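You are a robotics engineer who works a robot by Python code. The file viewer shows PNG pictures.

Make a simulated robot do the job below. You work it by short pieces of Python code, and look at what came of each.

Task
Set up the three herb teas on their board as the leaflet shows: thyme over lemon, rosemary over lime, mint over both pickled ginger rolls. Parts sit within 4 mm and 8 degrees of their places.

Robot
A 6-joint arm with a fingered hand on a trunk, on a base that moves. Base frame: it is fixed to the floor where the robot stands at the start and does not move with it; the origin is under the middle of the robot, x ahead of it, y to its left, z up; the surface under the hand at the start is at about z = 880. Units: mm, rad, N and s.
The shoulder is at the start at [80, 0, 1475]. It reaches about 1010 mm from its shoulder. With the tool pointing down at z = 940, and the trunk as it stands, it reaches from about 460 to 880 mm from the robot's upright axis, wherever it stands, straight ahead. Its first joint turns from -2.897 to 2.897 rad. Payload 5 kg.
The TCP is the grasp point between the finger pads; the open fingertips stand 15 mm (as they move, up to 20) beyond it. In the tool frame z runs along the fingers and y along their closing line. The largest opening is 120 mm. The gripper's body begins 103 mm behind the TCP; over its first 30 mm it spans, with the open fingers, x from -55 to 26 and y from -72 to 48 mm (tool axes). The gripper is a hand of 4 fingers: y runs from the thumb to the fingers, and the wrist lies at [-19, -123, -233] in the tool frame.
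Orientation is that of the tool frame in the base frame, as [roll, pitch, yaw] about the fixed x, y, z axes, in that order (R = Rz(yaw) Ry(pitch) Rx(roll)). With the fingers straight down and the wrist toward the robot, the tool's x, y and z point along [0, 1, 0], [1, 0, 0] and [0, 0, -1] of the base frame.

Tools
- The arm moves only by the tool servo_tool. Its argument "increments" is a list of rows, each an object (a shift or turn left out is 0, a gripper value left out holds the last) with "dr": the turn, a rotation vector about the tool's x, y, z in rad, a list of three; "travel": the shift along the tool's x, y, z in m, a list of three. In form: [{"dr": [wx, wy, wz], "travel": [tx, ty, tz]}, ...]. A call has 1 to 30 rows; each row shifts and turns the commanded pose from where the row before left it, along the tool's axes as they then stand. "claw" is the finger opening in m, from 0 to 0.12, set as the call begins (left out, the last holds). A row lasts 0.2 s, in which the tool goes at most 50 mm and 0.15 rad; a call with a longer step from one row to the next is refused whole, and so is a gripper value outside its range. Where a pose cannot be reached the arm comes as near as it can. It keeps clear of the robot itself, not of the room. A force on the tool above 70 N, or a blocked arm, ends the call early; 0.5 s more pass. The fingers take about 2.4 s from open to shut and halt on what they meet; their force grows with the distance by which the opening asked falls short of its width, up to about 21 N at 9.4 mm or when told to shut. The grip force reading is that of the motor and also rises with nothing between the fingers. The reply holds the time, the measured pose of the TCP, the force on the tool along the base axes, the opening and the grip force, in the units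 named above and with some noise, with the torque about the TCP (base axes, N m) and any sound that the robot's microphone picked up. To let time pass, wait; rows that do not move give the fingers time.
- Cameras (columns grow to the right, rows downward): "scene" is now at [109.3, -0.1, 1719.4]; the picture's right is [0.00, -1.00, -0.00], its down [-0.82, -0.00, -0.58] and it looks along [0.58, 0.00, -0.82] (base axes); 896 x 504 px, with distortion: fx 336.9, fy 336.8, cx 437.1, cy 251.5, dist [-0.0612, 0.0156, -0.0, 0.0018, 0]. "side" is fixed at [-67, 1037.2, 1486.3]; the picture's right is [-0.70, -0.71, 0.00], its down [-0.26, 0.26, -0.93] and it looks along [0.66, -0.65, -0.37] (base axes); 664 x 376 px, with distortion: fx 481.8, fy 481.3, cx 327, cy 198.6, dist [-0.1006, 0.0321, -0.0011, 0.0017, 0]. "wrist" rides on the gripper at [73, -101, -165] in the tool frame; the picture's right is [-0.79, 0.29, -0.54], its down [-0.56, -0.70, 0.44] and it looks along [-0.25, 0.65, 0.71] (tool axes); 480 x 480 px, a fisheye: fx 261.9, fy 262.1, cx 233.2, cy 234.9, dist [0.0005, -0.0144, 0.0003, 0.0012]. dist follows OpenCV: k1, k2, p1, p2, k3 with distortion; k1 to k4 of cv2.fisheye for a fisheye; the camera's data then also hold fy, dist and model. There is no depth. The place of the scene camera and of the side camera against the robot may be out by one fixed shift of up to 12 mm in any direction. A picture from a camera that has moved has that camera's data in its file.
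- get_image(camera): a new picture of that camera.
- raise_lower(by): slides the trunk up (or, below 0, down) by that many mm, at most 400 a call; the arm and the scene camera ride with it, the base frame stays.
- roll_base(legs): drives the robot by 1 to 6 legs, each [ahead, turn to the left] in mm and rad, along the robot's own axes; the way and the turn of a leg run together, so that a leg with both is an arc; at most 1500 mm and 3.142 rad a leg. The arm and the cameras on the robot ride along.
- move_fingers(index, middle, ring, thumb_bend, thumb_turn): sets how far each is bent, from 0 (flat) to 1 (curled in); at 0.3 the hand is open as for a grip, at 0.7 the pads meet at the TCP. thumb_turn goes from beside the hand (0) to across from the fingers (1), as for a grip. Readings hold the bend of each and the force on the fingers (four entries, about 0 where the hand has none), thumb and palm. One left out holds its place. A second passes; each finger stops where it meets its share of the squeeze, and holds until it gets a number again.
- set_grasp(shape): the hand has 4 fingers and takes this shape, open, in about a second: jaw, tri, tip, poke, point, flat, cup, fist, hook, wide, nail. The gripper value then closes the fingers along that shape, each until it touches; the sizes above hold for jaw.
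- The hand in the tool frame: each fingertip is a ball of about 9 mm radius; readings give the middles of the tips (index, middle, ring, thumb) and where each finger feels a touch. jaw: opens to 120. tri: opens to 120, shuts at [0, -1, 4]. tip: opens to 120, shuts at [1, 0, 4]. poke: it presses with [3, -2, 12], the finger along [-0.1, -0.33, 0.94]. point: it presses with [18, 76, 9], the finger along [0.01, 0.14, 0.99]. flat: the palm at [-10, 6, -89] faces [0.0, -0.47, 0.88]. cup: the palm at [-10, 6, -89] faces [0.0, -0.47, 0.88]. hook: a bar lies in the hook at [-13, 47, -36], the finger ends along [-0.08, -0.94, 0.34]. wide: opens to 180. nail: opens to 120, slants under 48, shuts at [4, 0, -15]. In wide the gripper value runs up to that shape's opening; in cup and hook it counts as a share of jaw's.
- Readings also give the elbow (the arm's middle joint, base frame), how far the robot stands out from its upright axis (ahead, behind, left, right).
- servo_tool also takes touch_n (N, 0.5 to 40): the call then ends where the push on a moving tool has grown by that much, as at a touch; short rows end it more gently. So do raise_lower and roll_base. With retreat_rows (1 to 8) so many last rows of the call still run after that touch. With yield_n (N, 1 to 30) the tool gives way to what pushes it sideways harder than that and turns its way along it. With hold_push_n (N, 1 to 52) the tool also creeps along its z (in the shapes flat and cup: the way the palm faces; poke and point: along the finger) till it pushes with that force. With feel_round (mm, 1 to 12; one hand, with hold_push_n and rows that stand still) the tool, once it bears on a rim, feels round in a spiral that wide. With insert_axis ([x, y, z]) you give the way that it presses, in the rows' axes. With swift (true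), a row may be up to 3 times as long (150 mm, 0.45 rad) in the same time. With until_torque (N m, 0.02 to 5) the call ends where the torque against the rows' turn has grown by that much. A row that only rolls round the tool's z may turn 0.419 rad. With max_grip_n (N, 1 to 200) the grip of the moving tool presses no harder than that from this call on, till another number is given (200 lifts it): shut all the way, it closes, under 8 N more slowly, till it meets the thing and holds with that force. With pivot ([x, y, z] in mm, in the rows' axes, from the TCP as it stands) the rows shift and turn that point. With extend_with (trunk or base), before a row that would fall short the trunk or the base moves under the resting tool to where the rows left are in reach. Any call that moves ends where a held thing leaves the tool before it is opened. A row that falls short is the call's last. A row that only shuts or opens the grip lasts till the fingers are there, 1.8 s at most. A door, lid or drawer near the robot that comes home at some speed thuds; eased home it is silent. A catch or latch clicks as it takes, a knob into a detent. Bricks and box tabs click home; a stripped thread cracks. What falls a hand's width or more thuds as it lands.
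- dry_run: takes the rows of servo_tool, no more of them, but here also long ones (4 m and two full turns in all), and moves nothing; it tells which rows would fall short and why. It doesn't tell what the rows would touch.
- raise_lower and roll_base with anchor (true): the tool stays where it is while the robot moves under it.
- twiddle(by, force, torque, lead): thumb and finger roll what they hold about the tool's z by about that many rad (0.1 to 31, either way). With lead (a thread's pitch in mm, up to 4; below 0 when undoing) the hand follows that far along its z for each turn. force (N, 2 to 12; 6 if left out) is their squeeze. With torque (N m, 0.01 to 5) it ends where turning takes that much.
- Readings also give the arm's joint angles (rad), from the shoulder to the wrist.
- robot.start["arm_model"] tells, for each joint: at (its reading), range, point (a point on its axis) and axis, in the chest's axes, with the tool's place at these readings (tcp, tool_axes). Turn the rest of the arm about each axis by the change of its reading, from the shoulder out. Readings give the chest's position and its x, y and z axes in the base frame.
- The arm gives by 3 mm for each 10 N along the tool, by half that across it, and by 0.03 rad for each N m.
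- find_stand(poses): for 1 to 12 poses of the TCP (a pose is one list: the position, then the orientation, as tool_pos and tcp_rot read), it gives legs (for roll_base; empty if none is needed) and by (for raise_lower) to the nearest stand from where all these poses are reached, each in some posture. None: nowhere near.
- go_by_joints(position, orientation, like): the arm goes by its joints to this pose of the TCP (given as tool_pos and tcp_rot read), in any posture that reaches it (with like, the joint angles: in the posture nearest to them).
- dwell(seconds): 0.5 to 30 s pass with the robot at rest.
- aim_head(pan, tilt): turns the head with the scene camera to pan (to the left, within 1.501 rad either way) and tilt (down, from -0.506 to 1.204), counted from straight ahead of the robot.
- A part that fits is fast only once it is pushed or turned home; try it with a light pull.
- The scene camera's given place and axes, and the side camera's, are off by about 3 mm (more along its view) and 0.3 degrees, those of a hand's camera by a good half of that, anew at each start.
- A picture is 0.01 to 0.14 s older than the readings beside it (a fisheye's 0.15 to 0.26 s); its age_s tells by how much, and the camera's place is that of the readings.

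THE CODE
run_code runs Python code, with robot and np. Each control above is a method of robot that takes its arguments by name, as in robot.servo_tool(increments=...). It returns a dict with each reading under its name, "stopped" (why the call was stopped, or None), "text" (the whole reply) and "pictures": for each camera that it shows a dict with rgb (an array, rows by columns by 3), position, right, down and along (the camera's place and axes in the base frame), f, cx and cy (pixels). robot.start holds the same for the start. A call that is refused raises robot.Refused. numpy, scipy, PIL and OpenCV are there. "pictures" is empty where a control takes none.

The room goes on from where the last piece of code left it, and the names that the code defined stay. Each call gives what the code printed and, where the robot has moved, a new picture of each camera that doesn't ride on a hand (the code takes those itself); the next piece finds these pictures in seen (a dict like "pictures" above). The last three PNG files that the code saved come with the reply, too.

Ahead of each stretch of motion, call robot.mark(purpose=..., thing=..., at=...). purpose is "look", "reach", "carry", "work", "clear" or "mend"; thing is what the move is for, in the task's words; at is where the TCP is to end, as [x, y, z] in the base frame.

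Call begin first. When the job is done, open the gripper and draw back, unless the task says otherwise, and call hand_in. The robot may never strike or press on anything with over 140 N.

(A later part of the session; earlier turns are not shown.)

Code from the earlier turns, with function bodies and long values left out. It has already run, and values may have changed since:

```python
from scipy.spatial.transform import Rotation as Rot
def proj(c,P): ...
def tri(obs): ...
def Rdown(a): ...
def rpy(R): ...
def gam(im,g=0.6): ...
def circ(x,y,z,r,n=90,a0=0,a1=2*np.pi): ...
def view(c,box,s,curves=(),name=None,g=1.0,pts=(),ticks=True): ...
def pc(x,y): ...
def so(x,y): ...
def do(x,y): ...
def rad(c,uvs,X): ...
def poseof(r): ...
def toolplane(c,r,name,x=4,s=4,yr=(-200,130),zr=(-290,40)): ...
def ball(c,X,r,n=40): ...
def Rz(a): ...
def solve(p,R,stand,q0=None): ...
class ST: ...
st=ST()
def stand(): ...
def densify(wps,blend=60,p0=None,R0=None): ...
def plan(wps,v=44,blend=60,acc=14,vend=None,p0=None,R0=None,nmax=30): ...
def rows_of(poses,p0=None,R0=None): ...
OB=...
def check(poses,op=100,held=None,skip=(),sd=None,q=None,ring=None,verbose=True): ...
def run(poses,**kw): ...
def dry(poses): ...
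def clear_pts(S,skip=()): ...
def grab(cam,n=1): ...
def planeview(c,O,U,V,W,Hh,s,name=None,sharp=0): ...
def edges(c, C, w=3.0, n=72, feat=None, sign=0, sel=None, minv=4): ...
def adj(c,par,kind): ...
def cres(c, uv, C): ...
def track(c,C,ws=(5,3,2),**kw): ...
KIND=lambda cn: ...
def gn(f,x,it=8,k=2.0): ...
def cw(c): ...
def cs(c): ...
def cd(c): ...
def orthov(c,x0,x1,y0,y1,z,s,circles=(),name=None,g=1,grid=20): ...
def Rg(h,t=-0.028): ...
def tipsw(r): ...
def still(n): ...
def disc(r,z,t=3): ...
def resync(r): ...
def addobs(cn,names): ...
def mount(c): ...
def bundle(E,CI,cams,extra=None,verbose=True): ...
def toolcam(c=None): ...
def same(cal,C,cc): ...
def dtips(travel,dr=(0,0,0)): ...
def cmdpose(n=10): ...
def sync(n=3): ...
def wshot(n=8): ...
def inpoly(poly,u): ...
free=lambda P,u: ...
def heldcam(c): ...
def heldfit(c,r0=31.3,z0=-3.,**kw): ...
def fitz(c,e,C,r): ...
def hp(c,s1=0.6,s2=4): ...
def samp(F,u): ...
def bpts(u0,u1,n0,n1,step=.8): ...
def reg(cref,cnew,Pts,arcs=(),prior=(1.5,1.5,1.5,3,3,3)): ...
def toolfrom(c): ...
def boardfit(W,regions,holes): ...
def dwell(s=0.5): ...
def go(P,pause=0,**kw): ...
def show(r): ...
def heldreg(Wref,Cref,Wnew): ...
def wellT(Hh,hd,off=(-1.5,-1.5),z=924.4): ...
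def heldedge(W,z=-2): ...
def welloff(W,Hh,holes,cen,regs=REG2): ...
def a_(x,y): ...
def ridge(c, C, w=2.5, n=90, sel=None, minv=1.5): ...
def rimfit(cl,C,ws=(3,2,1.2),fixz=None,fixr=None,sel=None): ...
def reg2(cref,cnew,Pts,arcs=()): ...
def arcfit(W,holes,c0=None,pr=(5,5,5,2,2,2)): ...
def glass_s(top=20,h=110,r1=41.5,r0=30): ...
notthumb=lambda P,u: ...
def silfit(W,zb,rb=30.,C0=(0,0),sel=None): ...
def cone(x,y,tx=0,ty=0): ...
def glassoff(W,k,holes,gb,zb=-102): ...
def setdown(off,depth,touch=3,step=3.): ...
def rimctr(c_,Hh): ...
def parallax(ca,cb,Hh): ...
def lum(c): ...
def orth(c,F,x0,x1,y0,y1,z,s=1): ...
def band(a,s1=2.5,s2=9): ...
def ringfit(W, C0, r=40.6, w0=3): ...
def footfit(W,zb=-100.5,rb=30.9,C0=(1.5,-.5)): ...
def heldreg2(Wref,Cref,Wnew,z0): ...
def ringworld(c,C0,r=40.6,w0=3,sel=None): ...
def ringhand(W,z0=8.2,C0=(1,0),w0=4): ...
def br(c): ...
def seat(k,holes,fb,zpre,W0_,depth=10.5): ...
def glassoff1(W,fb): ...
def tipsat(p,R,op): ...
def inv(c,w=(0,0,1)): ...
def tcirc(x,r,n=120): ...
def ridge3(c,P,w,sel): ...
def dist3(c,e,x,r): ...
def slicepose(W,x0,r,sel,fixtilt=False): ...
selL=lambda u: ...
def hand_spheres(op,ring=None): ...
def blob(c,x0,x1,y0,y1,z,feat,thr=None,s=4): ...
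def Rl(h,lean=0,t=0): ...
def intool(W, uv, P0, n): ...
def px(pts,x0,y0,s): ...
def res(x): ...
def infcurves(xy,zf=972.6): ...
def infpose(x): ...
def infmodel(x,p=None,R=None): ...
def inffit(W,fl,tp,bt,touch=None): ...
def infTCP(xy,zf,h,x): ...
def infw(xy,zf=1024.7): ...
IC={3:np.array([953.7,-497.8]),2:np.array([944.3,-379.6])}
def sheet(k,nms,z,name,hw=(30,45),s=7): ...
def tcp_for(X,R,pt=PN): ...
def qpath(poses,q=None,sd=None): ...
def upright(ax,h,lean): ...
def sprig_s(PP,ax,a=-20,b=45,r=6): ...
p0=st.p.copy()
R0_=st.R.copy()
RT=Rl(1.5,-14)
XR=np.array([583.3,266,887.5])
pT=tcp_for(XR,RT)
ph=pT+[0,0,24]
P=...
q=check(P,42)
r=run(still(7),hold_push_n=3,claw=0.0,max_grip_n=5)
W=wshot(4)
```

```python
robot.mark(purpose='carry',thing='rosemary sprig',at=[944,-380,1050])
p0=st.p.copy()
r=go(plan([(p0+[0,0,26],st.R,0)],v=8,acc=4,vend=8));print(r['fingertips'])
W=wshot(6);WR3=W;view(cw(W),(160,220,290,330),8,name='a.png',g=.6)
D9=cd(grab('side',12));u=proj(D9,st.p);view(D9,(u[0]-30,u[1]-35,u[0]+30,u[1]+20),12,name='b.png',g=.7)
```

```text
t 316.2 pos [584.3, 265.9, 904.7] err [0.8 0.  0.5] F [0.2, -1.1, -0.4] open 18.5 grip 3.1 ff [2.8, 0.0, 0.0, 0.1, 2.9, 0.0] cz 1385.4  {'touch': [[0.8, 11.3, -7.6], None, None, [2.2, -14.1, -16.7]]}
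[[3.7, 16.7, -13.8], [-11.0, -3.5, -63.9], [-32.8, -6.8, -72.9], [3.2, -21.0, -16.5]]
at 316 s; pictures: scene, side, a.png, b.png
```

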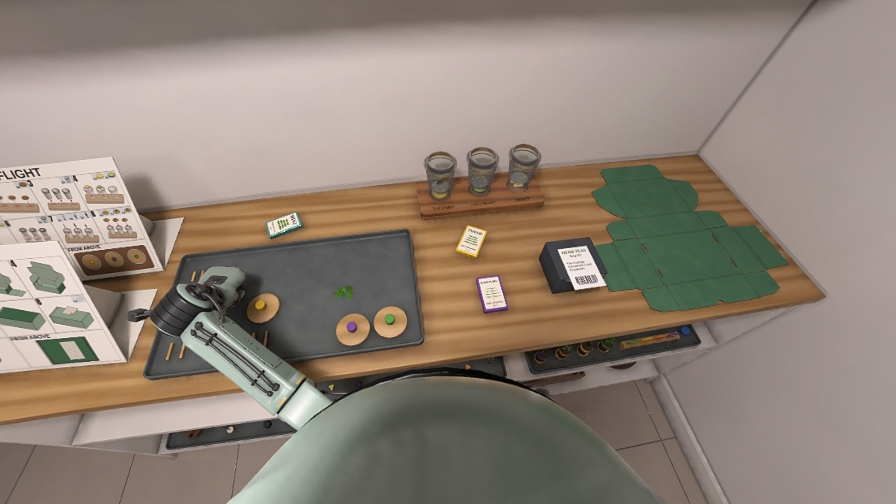

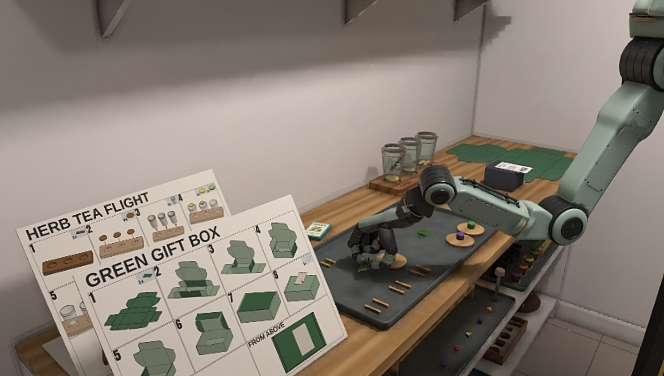

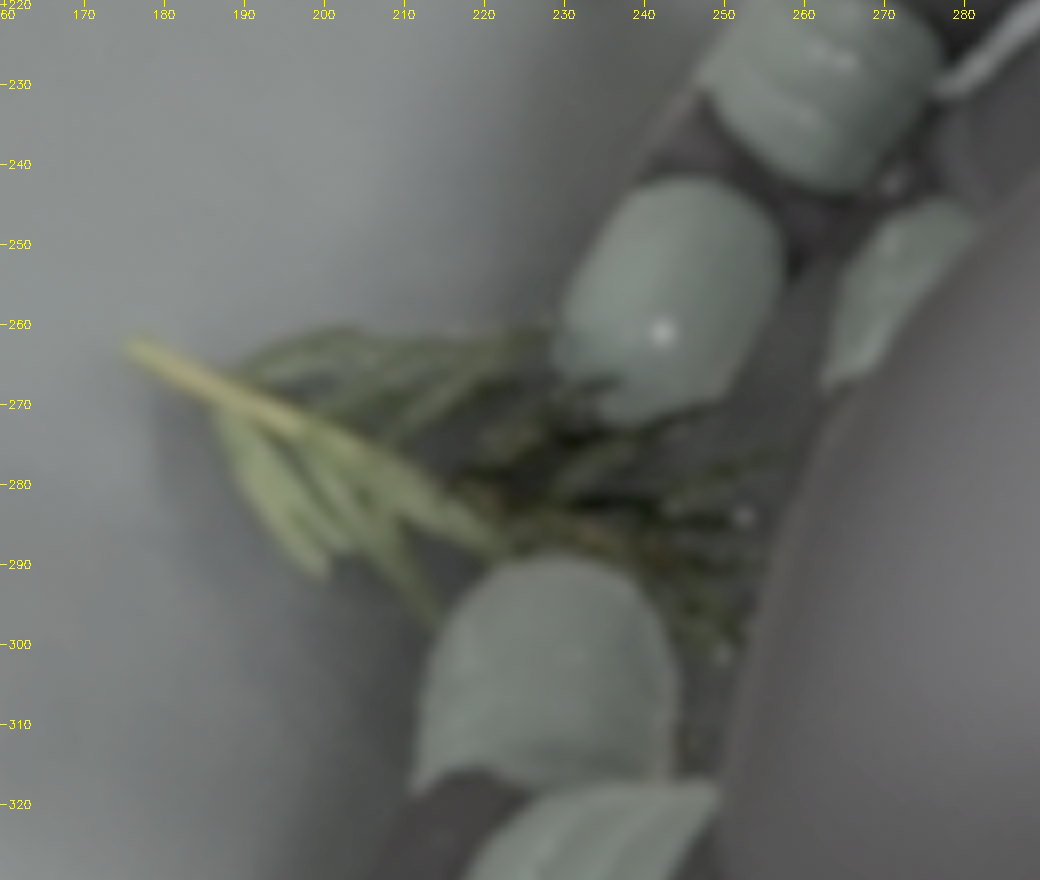

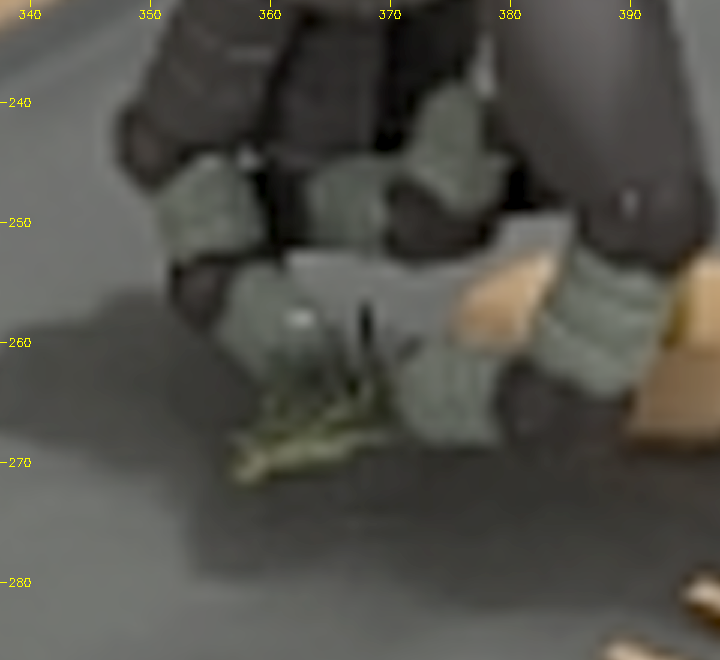

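```python
PP=np.array([1.5,-1.4,-12.1])
Xe,err=tri([(cw(W),np.array([[175.3,262.3]])),(D9,np.array([[357.5,271.]]))]);Et=(Xe-toolfrom(cw(W))[0])@st.R;print(Xe,err,Et,np.linalg.norm(Et-PP))
axR=(Et-PP)/np.linalg.norm(Et-PP);print(axR)
RR=upright(axR,30,72);print(np.rad2deg(Rot.from_matrix(RR@Rl(30,72).T).as_rotvec()))
pr=np.r_[IC[2],1050]-RR@PP
P=plan([(p0+[12,-20,95],Rl(2,-7),45),(np.array([780,-50,1105]),Rl(17,38),90),(pr+[0,0,62],RR,25),(pr,RR,0)],v=36,acc=9,vend=5)
q=check(P,20);check(P[:-5],20,held=sprig_s(PP,axR,b=46,r=14));check(P[-1:],44,q=q);print([p.round(0) for p,R in P][-10:],pr)
```

```text
[576.4 311.3 915.7] [0.3, 0.3] [46.6 -6.2  0.1] 46.93629048267506
[ 1.  -0.1  0.3]
[ 0.5 -6.5  0. ]
30 rows; ik err 0.0 q4 1.44..1.83 q6 -1.81..-0.57 q2min 0.37 dqmax 0.11 | near: {'hand-G2': (2, 29), 'hand-G1': (15, 29), 'hand-knobY': (34, 0)}
25 rows; ik err 0.0 q4 1.57..1.83 q6 -1.81..-0.74 q2min 0.37 dqmax 0.11 | near: {'hand-knobY': (34, 0), 'held-G2': (15, 24), 'held-G1': (18, 21), 'held-lidY': (23, 0), 'held-top': (29, 0)}
1 rows; ik err 0.0 q4 1.44..1.44 q6 -0.57..-0.57 q2min 0.47 dqmax 0.00 | near: {'hand-G2': (1, 0), 'hand-G1': (15, 0), 'hand-wall': (34, 0)}
[array([ 888., -263., 1108.]), array([ 903., -294., 1109.]), array([ 919., -325., 1109.]), array([ 934., -354., 1110.]), array([ 946., -378., 1109.]), array([ 952., -389., 1091.]), array([ 952., -389., 1073.]), array([ 952., -389., 1060.]), array([ 952., -389., 1052.]), array([ 952., -389., 1048.])] [ 951.7 -389.2 1048.4]
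at 316 s; pictures: none, as the robot has not moved
```

```python
pr=np.r_[IC[2],1054]-RR@PP
P=plan([(p0+[12,-20,95],Rl(2,-7),45),(np.array([780,-50,1108]),Rl(17,38),90),(pr+[0,0,60],RR,25),(pr,RR,0)],v=37,acc=9,vend=5)
q=check(P,20);check(P[-1:],44,q=q)
r=go(P);dwell();print(st.r['fingertips'],st.r.get('touch'))
W=wshot(6);WR4=W
view(cw(W),(20,120,300,380),4,curves=infw(IC[2],1023.5)[1:],name='a.png',g=.8)
```

```text
29 rows; ik err 0.0 q4 1.45..1.83 q6 -1.82..-0.57 q2min 0.37 dqmax 0.12 | near: {'hand-G2': (6, 28), 'hand-G1': (19, 28), 'hand-knobY': (34, 0)}
1 rows; ik err 0.0 q4 1.45..1.45 q6 -0.57..-0.57 q2min 0.47 dqmax 0.00 | near: {'hand-G2': (5, 0), 'hand-G1': (19, 0), 'hand-wall': (34, 0)}
t 322.3 pos [951.0, -390.4, 1052.1] err [-0.7 -1.2 -0.3] F [0.0, -0.3, 0.2] open 17.3 grip 3.3 ff [7.8, 0.0, 0.1, 0.0, 4.4, 0.0] cz 1385.4  {'touch': [[3.3, 11.3, -10.9], None, None, [2.8, -13.9, -15.6]]}
[[3.9, 16.1, -13.5], [-11.0, -3.5, -63.9], [-32.8, -6.8, -72.9], [3.6, -20.8, -17.9]] [[3.5, 11.3, -10.5], None, None, [2.7, -14.1, -16.2]]
at 323 s; pictures: scene, side, a.png
```

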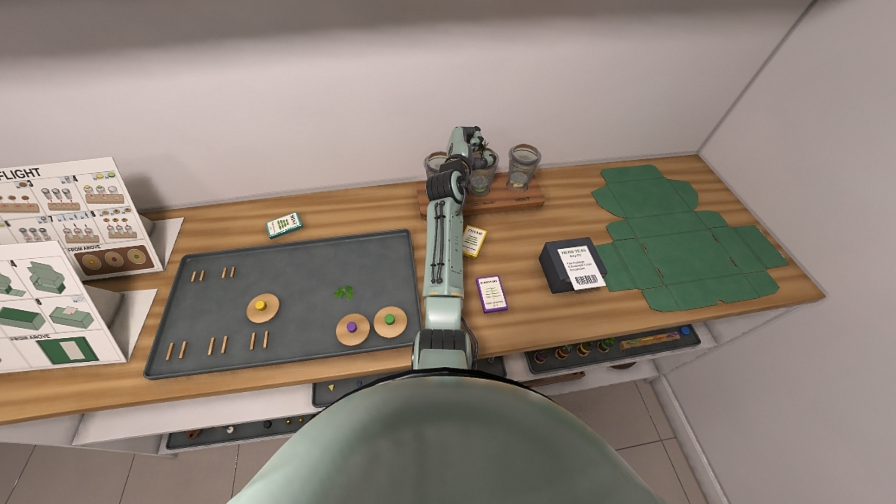

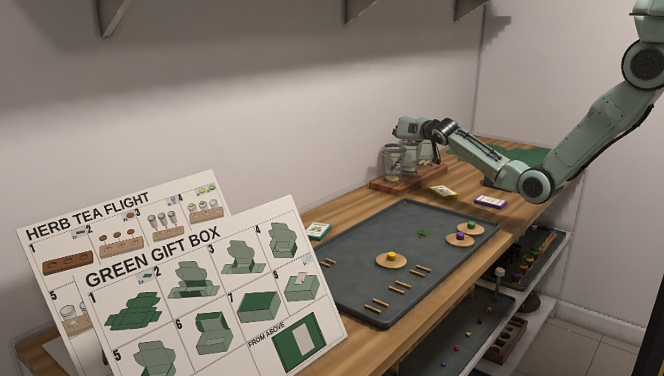

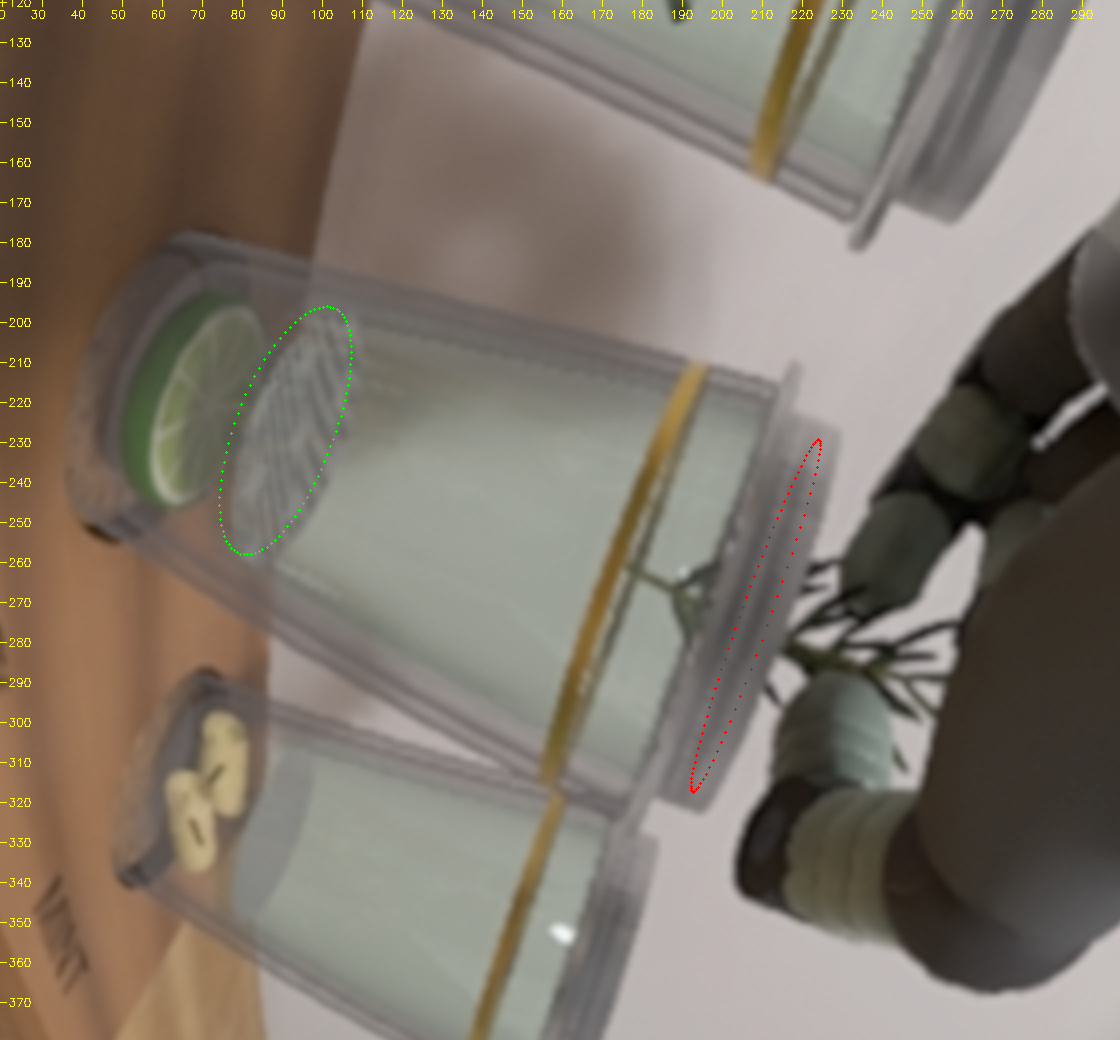

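```python
robot.mark(purpose='clear',thing='rosemary sprig',at=list(st.p+[-10,10,40]))
r=run(still(3),claw=0.044);dwell()
W=wshot(6);WR5=W
view(cw(W),(20,120,300,380),4,name='a.png',g=.8)
```

```text
t 324.6 pos [951.1, -390.3, 1052.4] err [-0.6 -1.1 -0. ] F [0.2, 0.3, 0.9] open 44.4 grip 0.1 ff [0.1, 0.0, 0.0, 0.0, 0.1, 0.0] cz 1385.4  {'mean force': [0.07, -0.28, 0.08]}
at 325 s; pictures: scene, side, a.png
```

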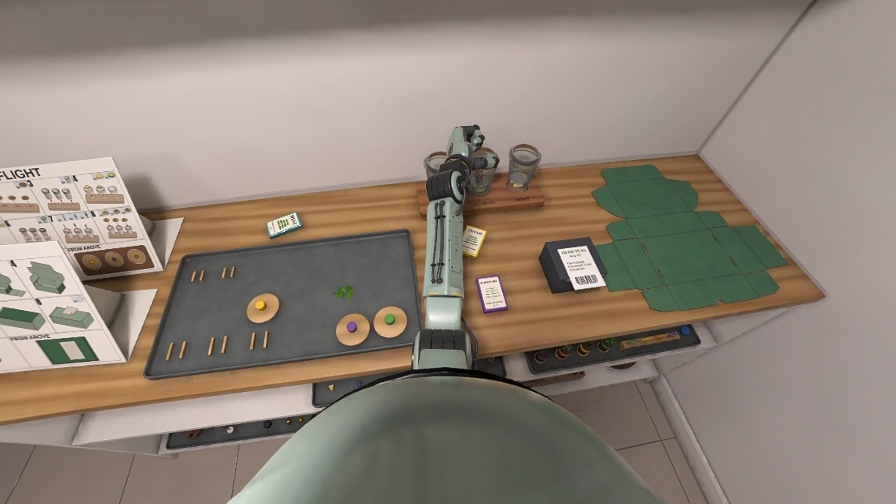

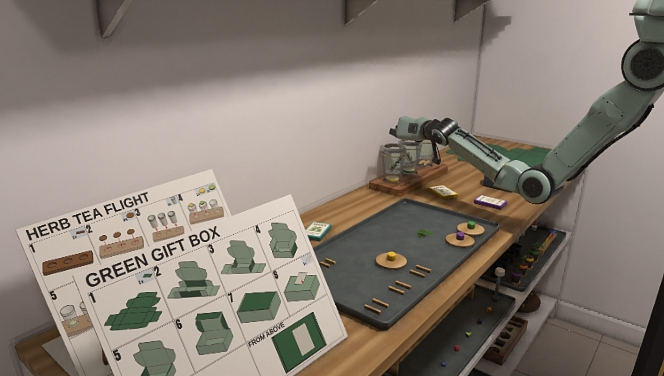

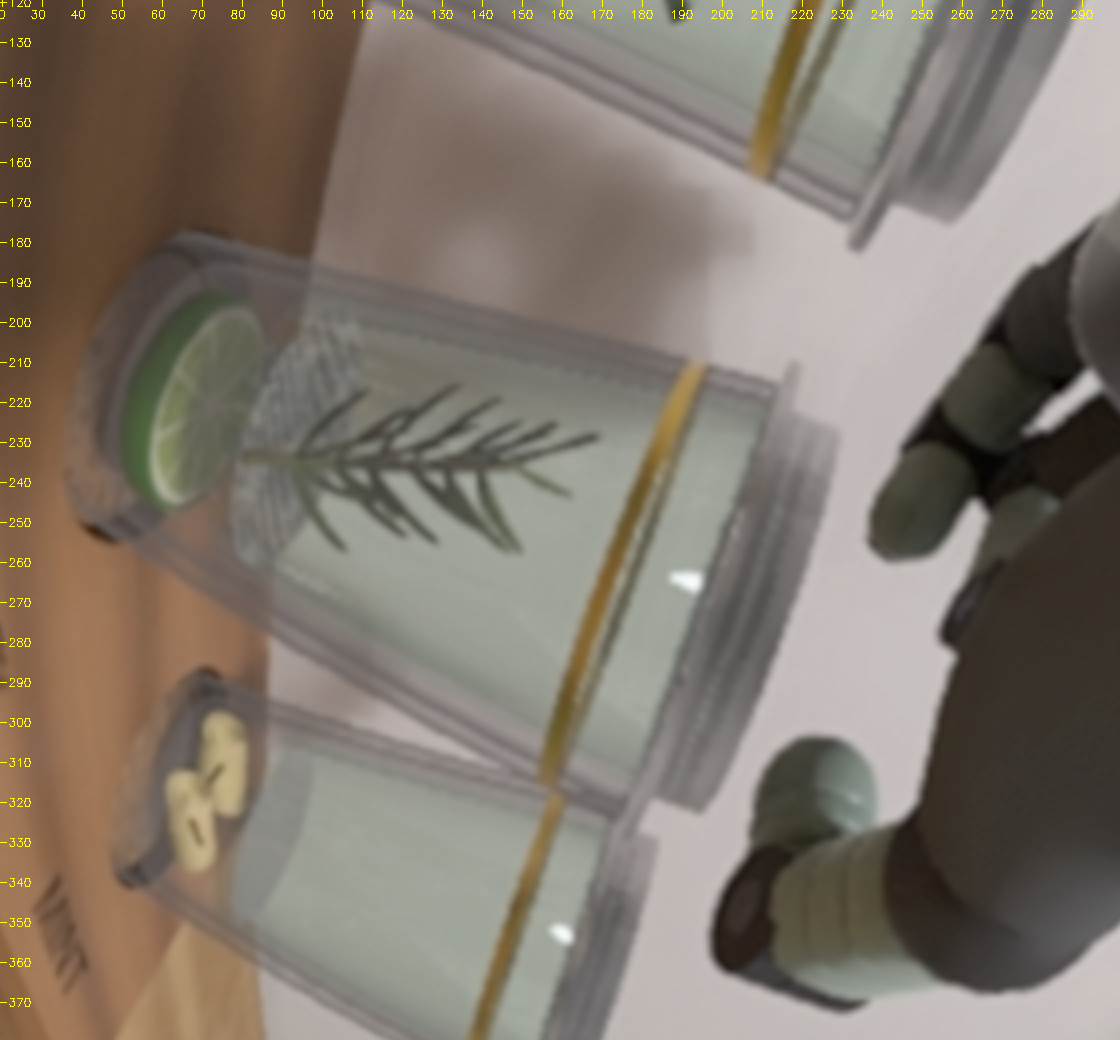

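```python
p0=st.p.copy();R0_=st.R.copy()
XM=np.array([616.5,-8,888.])
RM=Rl(191,-15);pM=tcp_for(XM,RM);print(pM)
P=plan([(p0+[-14,14,26],R0_,20),(np.array([790,-200,1070]),Rl(100,35),80),(pM+[15,-15,90],Rl(175,-5),40),(pM+[0,0,24],RM,0)],v=44,acc=12,vend=7)
Q,E,pts=qpath(P);print(Q.round(2)[::2],E.max(),Q[-1].round(2));check(P,50)
RM1=Rl(11,24);pM1=tcp_for(XM,RM1)
P1=plan([(p0+[-14,14,26],R0_,20),(np.array([760,-170,1050]),Rl(20,45),80),(pM1+[8,-10,70],RM1,35),(pM1+[0,0,24],RM1,0)],v=44,acc=12,vend=7)
Q1,E,pts=qpath(P1);print(Q1[-1].round(2),E.max());check(P1,50)
```

```text
[615.4  -7.6 878.5]
[[ 0.   0.5  0.   1.5 -0.6 -0.6 -0.8]
 [ 0.   0.4  0.   1.7 -0.2 -0.8 -1.1]
 [ 0.1  0.4  0.   1.8  0.1 -1.  -1.4]
 [ 0.1  0.4  0.   1.9  0.4 -1.3 -1.6]
 [ 0.2  0.5  0.   1.9  0.6 -1.5 -1.6]
 [ 0.2  0.5  0.   1.8  0.8 -1.7 -1.7]
 [ 0.1  0.6  0.   1.7  0.9 -1.9 -1.7]
 [ 0.1  0.6  0.   1.7  0.8 -2.  -1.8]
 [-0.   0.7  0.   1.6  0.8 -2.  -1.9]
 [-0.1  0.7  0.   1.5  0.7 -2.  -2. ]
 [-0.2  0.7  0.   1.4  0.6 -2.  -2.1]
 [-0.4  0.8  0.   1.3  0.5 -2.  -2.3]
 [-0.5  0.8  0.   1.2  0.2 -2.  -2.5]
 [-0.6  0.7  0.   1.1  0.1 -2.  -2.7]
 [-0.6  0.7  0.   1.1  0.  -2.  -2.7]] 208.33352557445673 [-0.6  0.7  0.   1.1  0.  -2.  -2.7]
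29 rows; ik err 208.3 q4 1.10..1.89 q6 -2.01..-0.61 q2min 0.39 dqmax 0.21 | near: {'hand-G2': (14, 0), 'hand-G1': (28, 0), 'hand-lidP': (26, 28), 'hand-top': (26, 28)}
[-0.8  0.1  0.   2.  -0.6 -1.6  0.2] 0.02820234844602687
18 rows; ik err 0.0 q4 1.49..2.06 q6 -1.71..-0.61 q2min 0.13 dqmax 0.15 | near: {'hand-G2': (14, 0), 'hand-G1': (28, 0), 'hand-lidP': (25, 17), 'hand-knobP': (33, 17), 'hand-top': (26, 17)}
at 325 s; pictures: none, as the robot has not moved
```

```python
for k in(1,2,3):
    OB[f'G{k}']=(*IC[k],46,1025.5);OB[f'C{k}']=(*IC[k],38,1034)
RM=Rl(8,24);pM=tcp_for(XM,RM);print(pM)
P=plan([(p0+[-14,14,26],R0_,20),(np.array([770,-180,1050]),Rl(20,48),80),(pM+[8,-10,70],RM,35),(pM+[0,0,26],RM,0)],v=44,acc=12,vend=7)
q=check(P,48);q=check([(pM+[0,0,2],RM)],48,q=q)
for h in(-10,-25,-40):
    R=Rl(h,-62);p=np.r_[IC[3],1056]-R@np.array([3,-1,-11.])
    Pp=plan([(pM+[0,0,120],RM,40),(p+[-40,30,60],R,30),(p,R,0)],p0=pM,R0=RM);Q,E,pts=qpath(Pp,q)
    print(h,len(Pp),Q[-1].round(2),E.max().round(1),'elbow',pts[3].round(0),'wrist',pts[5].round(0));check(Pp[-1:],48,q=Q[-1])
```

```text
[618.4 -14.2 881. ]
18 rows; ik err 0.0 q4 1.49..2.04 q6 -1.73..-0.61 q2min 0.15 dqmax 0.14 | near: {'hand-G2': (23, 0), 'hand-lidP': (28, 17), 'hand-C1': (29, 4), 'hand-C2': (15, 0), 'hand-top': (28, 17)}
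1 rows; ik err 0.0 q4 1.91..1.91 q6 -1.61..-1.61 q2min 0.12 dqmax 0.00 | near: {'hand-lidP': (9, 0), 'hand-knobP': (32, 0), 'hand-top': (4, 0)}
-10 20 [ 0.6  1.1  0.   0.4  1.2 -1.3 -0.3] 47.3 elbow [ 484. -450. 1233.] wrist [ 754. -647. 1158.]
1 rows; ik err 47.3 q4 0.37..0.37 q6 -1.26..-1.26 q2min 1.09 dqmax 0.00 | near: {'hand-G3': (1, 0), 'hand-C3': (-2, 0), 'hand-wall': (26, 0)}
-25 20 [ 0.6  1.1  0.   0.4  1.2 -1.  -0.2] 0.0 elbow [ 484. -442. 1222.] wrist [ 756. -633. 1140.]
1 rows; ik err 0.0 q4 0.38..0.38 q6 -1.03..-1.03 q2min 1.07 dqmax 0.00 | near: {'hand-G3': (1, 0), 'hand-C3': (-2, 0)}
-40 20 [ 0.5  0.8  0.   1.   0.9 -0.9  0.3] 0.0 elbow [ 440. -394. 1120.] wrist [ 728. -578. 1140.]
1 rows; ik err 0.0 q4 0.97..0.97 q6 -0.91..-0.91 q2min 0.77 dqmax 0.00 | near: {'hand-G3': (1, 0), 'hand-C3': (-2, 0)}
at 325 s; pictures: none, as the robot has not moved
```

```python
robot.mark(purpose='reach',thing='mint sprig',at=list(pM))
r=go(P,pause=1,claw=0.048);print(r['fingertips'])
W=wshot();WM=W
orthov(cw(W),580,655,-55,30,888.5,10,circles=[(*XM[:2],1.5)],grid=10,name='a.png',g=.6)
print(toolfrom(cw(W))[0],st.p)
```

```text
t 329.2 pos [617.9, -14.1, 907.9] err [-0.5  0.1  0.9] F [0.6, -0.2, 0.2] open 48.1 grip 0.2 ff [0.0, 0.1, 0.0, 0.0, 0.0, 0.1] cz 1385.4  
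[[3.2, 32.9, -15.4], [-10.2, -3.5, -55.4], [-32.7, -7.8, -65.7], [3.2, -34.2, -17.3]]
[618.3 -13.3 907.6] [618.4 -14.2 907. ]
at 329 s; pictures: scene, side, a.png
```

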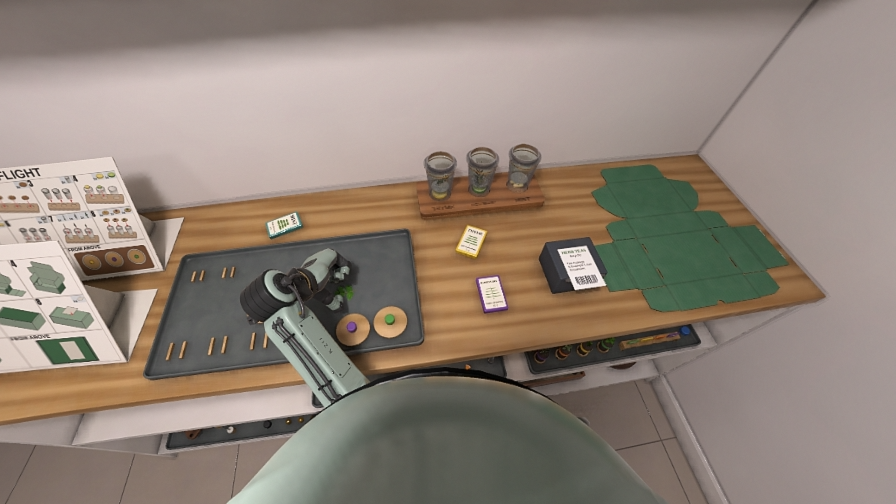

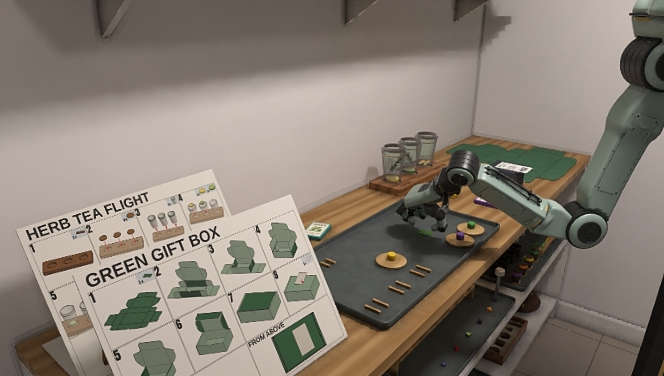

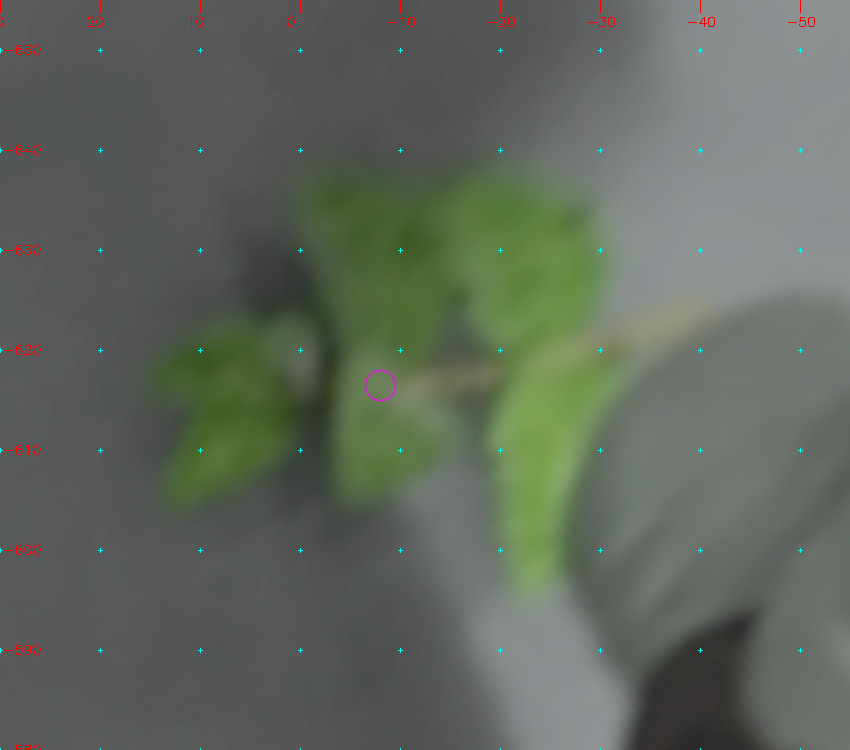

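```python
pM=pM+[1.0,-2.5,0]
r=go(plan([(pM+[0,1,4.5],RM,0)],v=9,acc=7,vend=3))
r=run(still(4),hold_push_n=3);sync()
W=wshot(4);view(cw(W),(180,220,300,330),8,name='a.png',g=.6)
```

```text
t 330.5 pos [620.2, -15.8, 886.2] err [ 0.8 -0.1  0.7] F [0.2, -0.1, 1.0] open 48.1 grip 0.0 ff [0.1, 0.1, 0.0, 0.0, 0.0, 0.1] cz 1385.4  
t 331.4 pos [620.6, -17.1, 882.6] err [ 1.2 -1.4 -2.9] F [0.4, -0.6, 3.7] open 48.1 grip 0.0 ff [3.3, 0.1, 0.0, 0.0, 0.1, 0.0] cz 1385.5  {'mean force': [0.47, -0.28, 1.81], 'touch': [[7.2, 28.0, -5.4], None, None, None]}
sync [ 0.5 -1.7 -3.6] [-0.4 -0.2 -0.3]
at 331 s; pictures: scene, side, a.png
```

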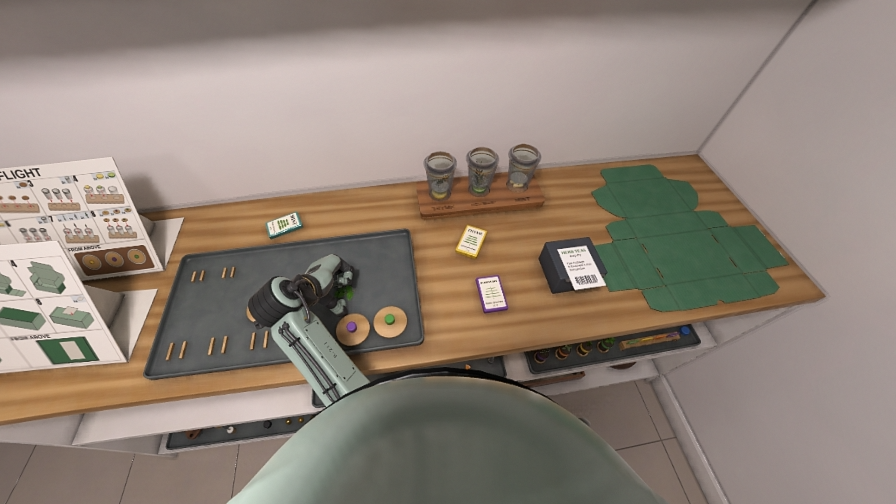

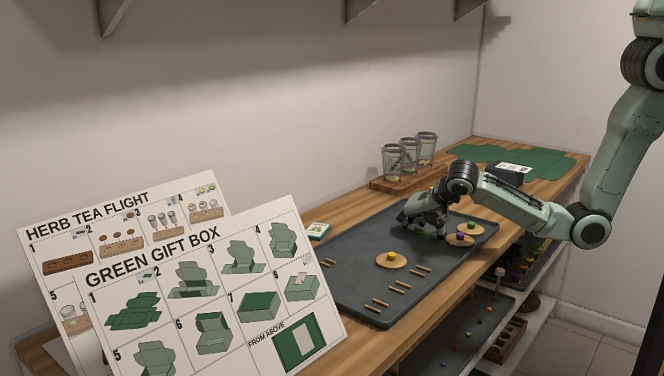

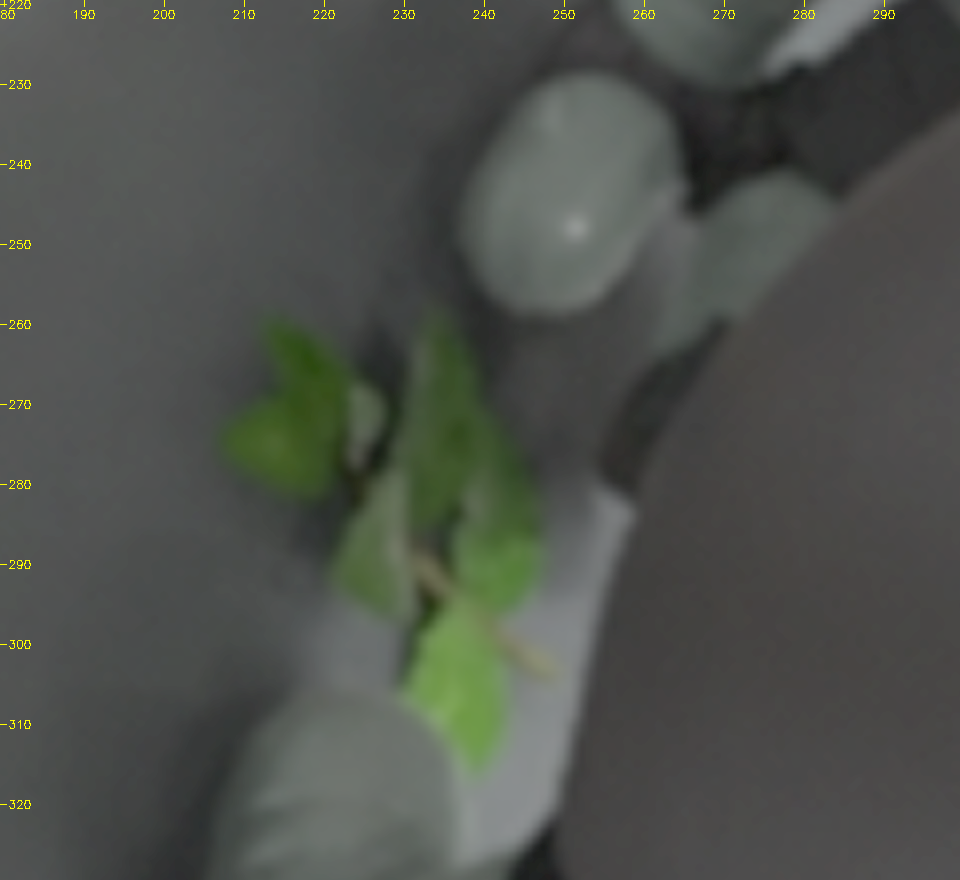

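```python
r=run(still(7),hold_push_n=3,claw=0.0,max_grip_n=5);sync()
print(r['fingertips'],r['finger forces'])
W=wshot(4);WM2=W;view(cw(W),(180,220,300,330),8,name='a.png',g=.6)
```

```text
t 333.5 pos [620.2, -18.5, 883.9] err [ 0.4 -1.1  2. ] F [0.4, -0.2, 3.1] open 23.2 grip 4.7 ff [5.4, 0.1, 0.0, 0.0, 4.4, 0.1] cz 1385.4  {'mean force': [0.81, -0.02, 3.31], 'touch': [[7.6, 13.7, -11.8], None, None, [6.4, -14.5, -14.5]]}
sync [-0.1  0.6  0.8] [ 0.1  0.1 -0. ]
[[3.8, 19.8, -15.7], [-11.0, -4.0, -62.6], [-32.8, -7.5, -71.6], [3.4, -21.7, -16.9]] [5.4, 0.1, 0.0, 0.0, 4.4, 0.1]
at 334 s; pictures: scene, side, a.png
```

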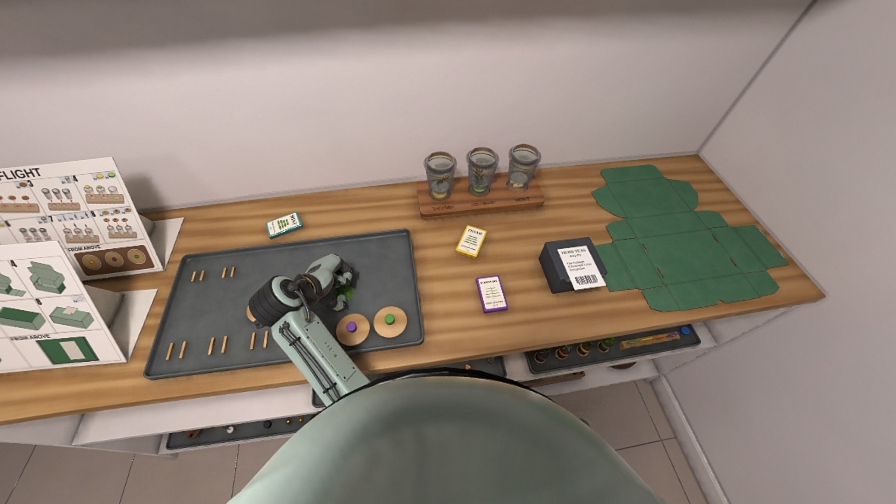

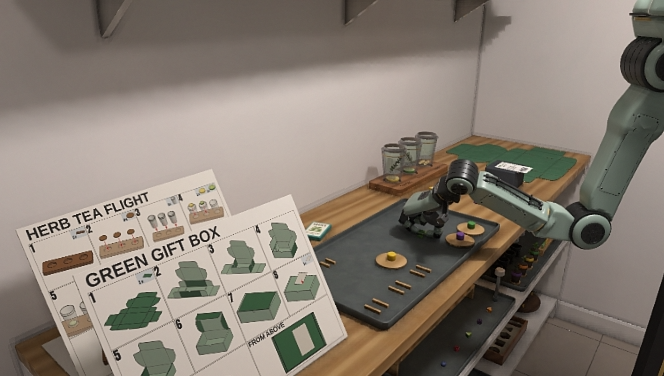

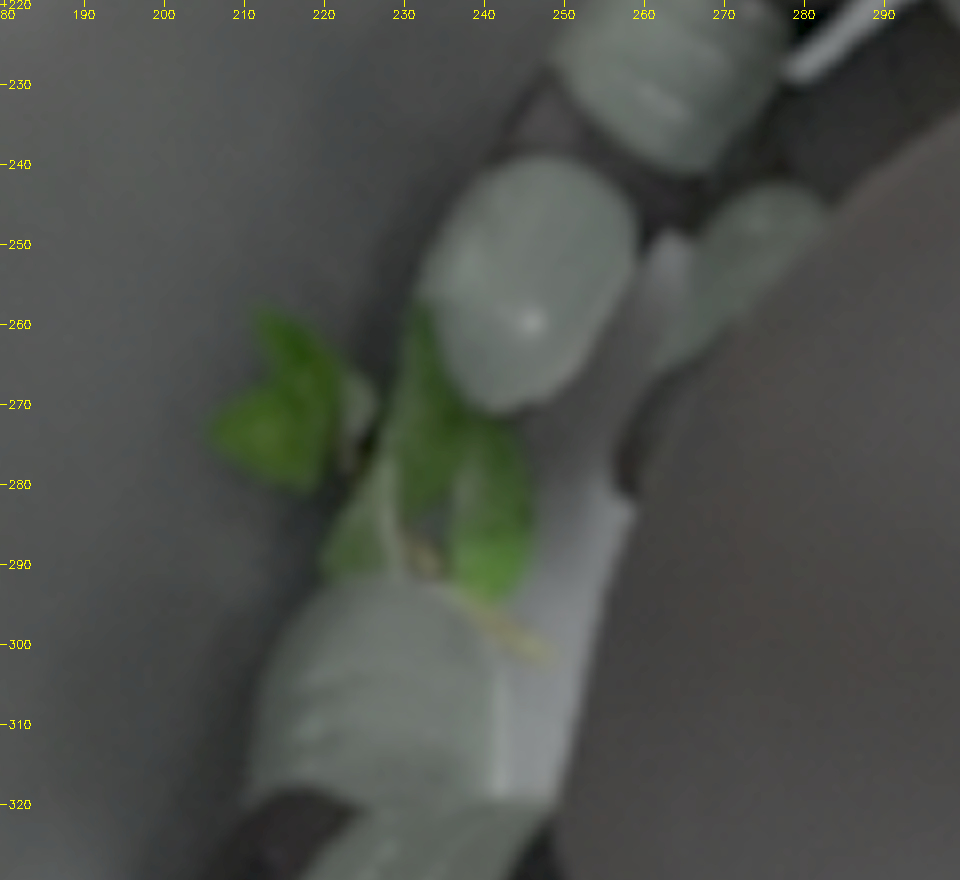

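```python
robot.mark(purpose='carry',thing='mint sprig',at=[954,-498,1056])
p0=st.p.copy()
r=go(plan([(p0+[0,0,26],st.R,0)],v=8,acc=4,vend=8));print(r['fingertips'])
W=wshot(6);WM3=W;view(cw(W),(180,220,300,330),8,name='a.png',g=.6)
S9=cs(grab('scene',12));u=proj(S9,st.p);view(S9,(u[0]-25,u[1]-25,u[0]+25,u[1]+25),14,name='b.png',g=.7)
```

```text
t 335.0 pos [620.3, -19.0, 908.0] err [ 0.5 -2.2 -0.7] F [-0.1, 1.1, -1.3] open 17.8 grip 3.0 ff [4.7, 0.0, 0.0, 0.0, 2.7, 0.0] cz 1385.4  {'touch': [[5.5, 10.7, -7.2], None, None, [6.9, -11.4, -15.9]]}
[[3.7, 17.2, -14.0], [-11.4, -3.1, -67.3], [-33.0, -6.2, -75.6], [2.6, -19.3, -17.5]]
at 335 s; pictures: scene, side, a.png, b.png
```

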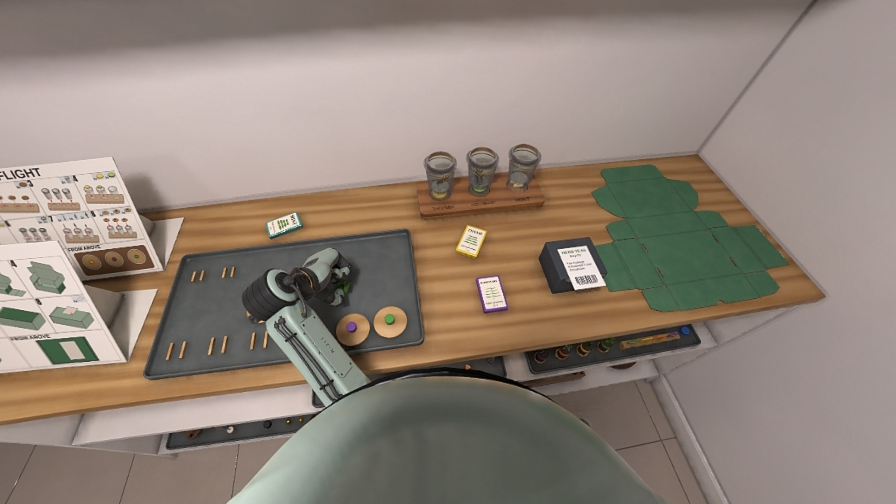

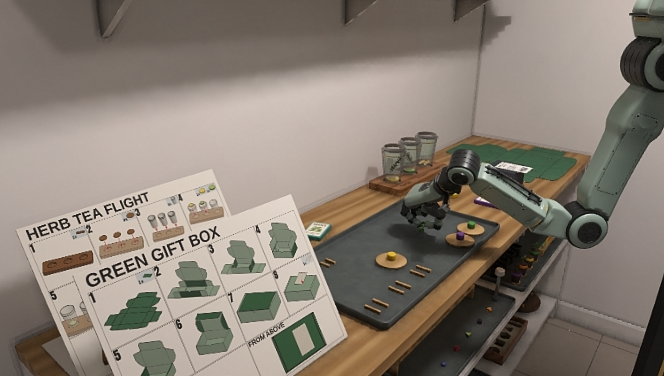

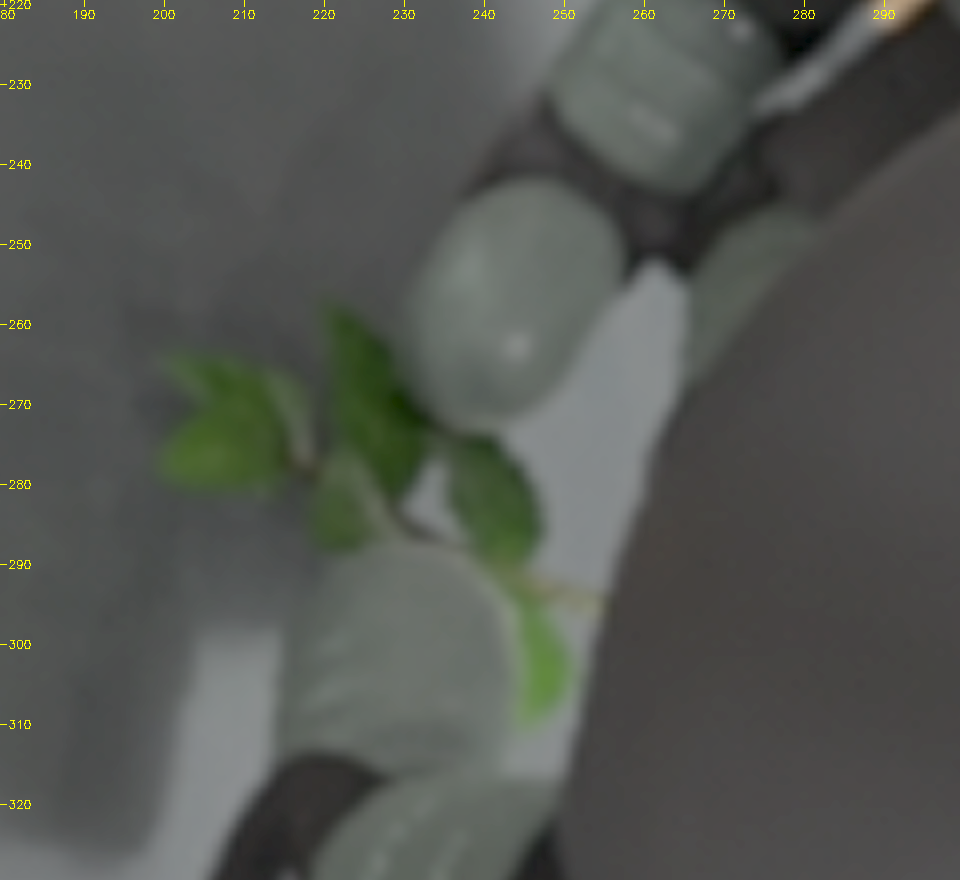

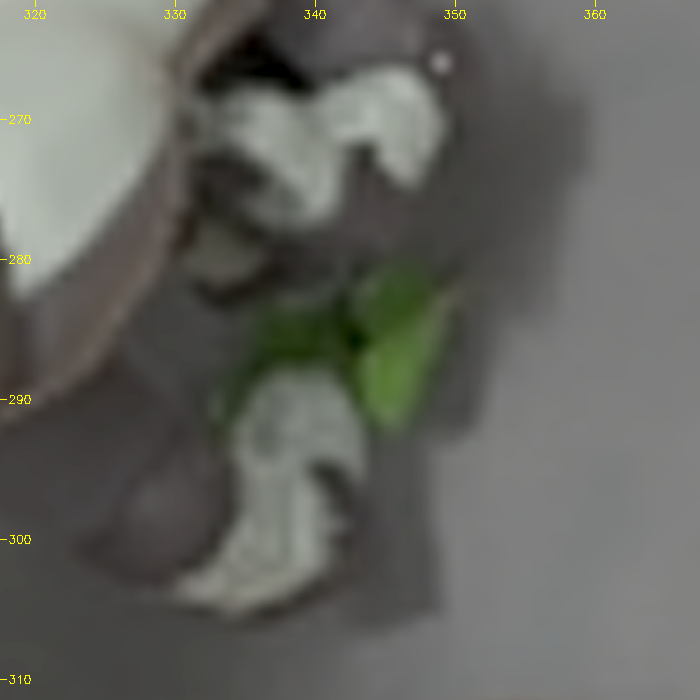

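```python
dwell();print(st.r['opening'],st.r['touch'],st.r['finger forces'])
W=wshot(6);view(cw(W),(180,220,300,330),8,name='a.png',g=.6)
p_,R_=toolfrom(cw(W))
Xe,err=tri([(cw(W),np.array([[256,295.]])),(S9,np.array([[350.4,282.2]]))]);print(Xe,err,(Xe-p_)@R_)
Xt,err=tri([(cw(W),np.array([[200,277.]])),(S9,np.array([[333,292.3]]))]);print(Xt,err,(Xt-p_)@R_,np.linalg.norm(Xt-Xe))
D9=cd(grab('side',12));u=proj(D9,st.p);view(D9,(u[0]-30,u[1]-35,u[0]+30,u[1]+20),12,name='b.png',g=.6,curves=[np.linspace(Xe,Xt,5)])
```

```text
17.1 [[6.4, 10.5, -6.3], None, None, [6.7, -12.8, -15.4]] [4.2, 0.1, 0.0, 0.1, 2.0, 0.0]
[626.4 -35.2 923.3] [0.1, 0.1] [-21.9   4.1  -6.6]
[607.5   8.3 905.9] [2.2, 2.2] [26.9 -8.5 -9.4] 50.48670532966475
at 336 s; pictures: scene, side, a.png, b.png
```

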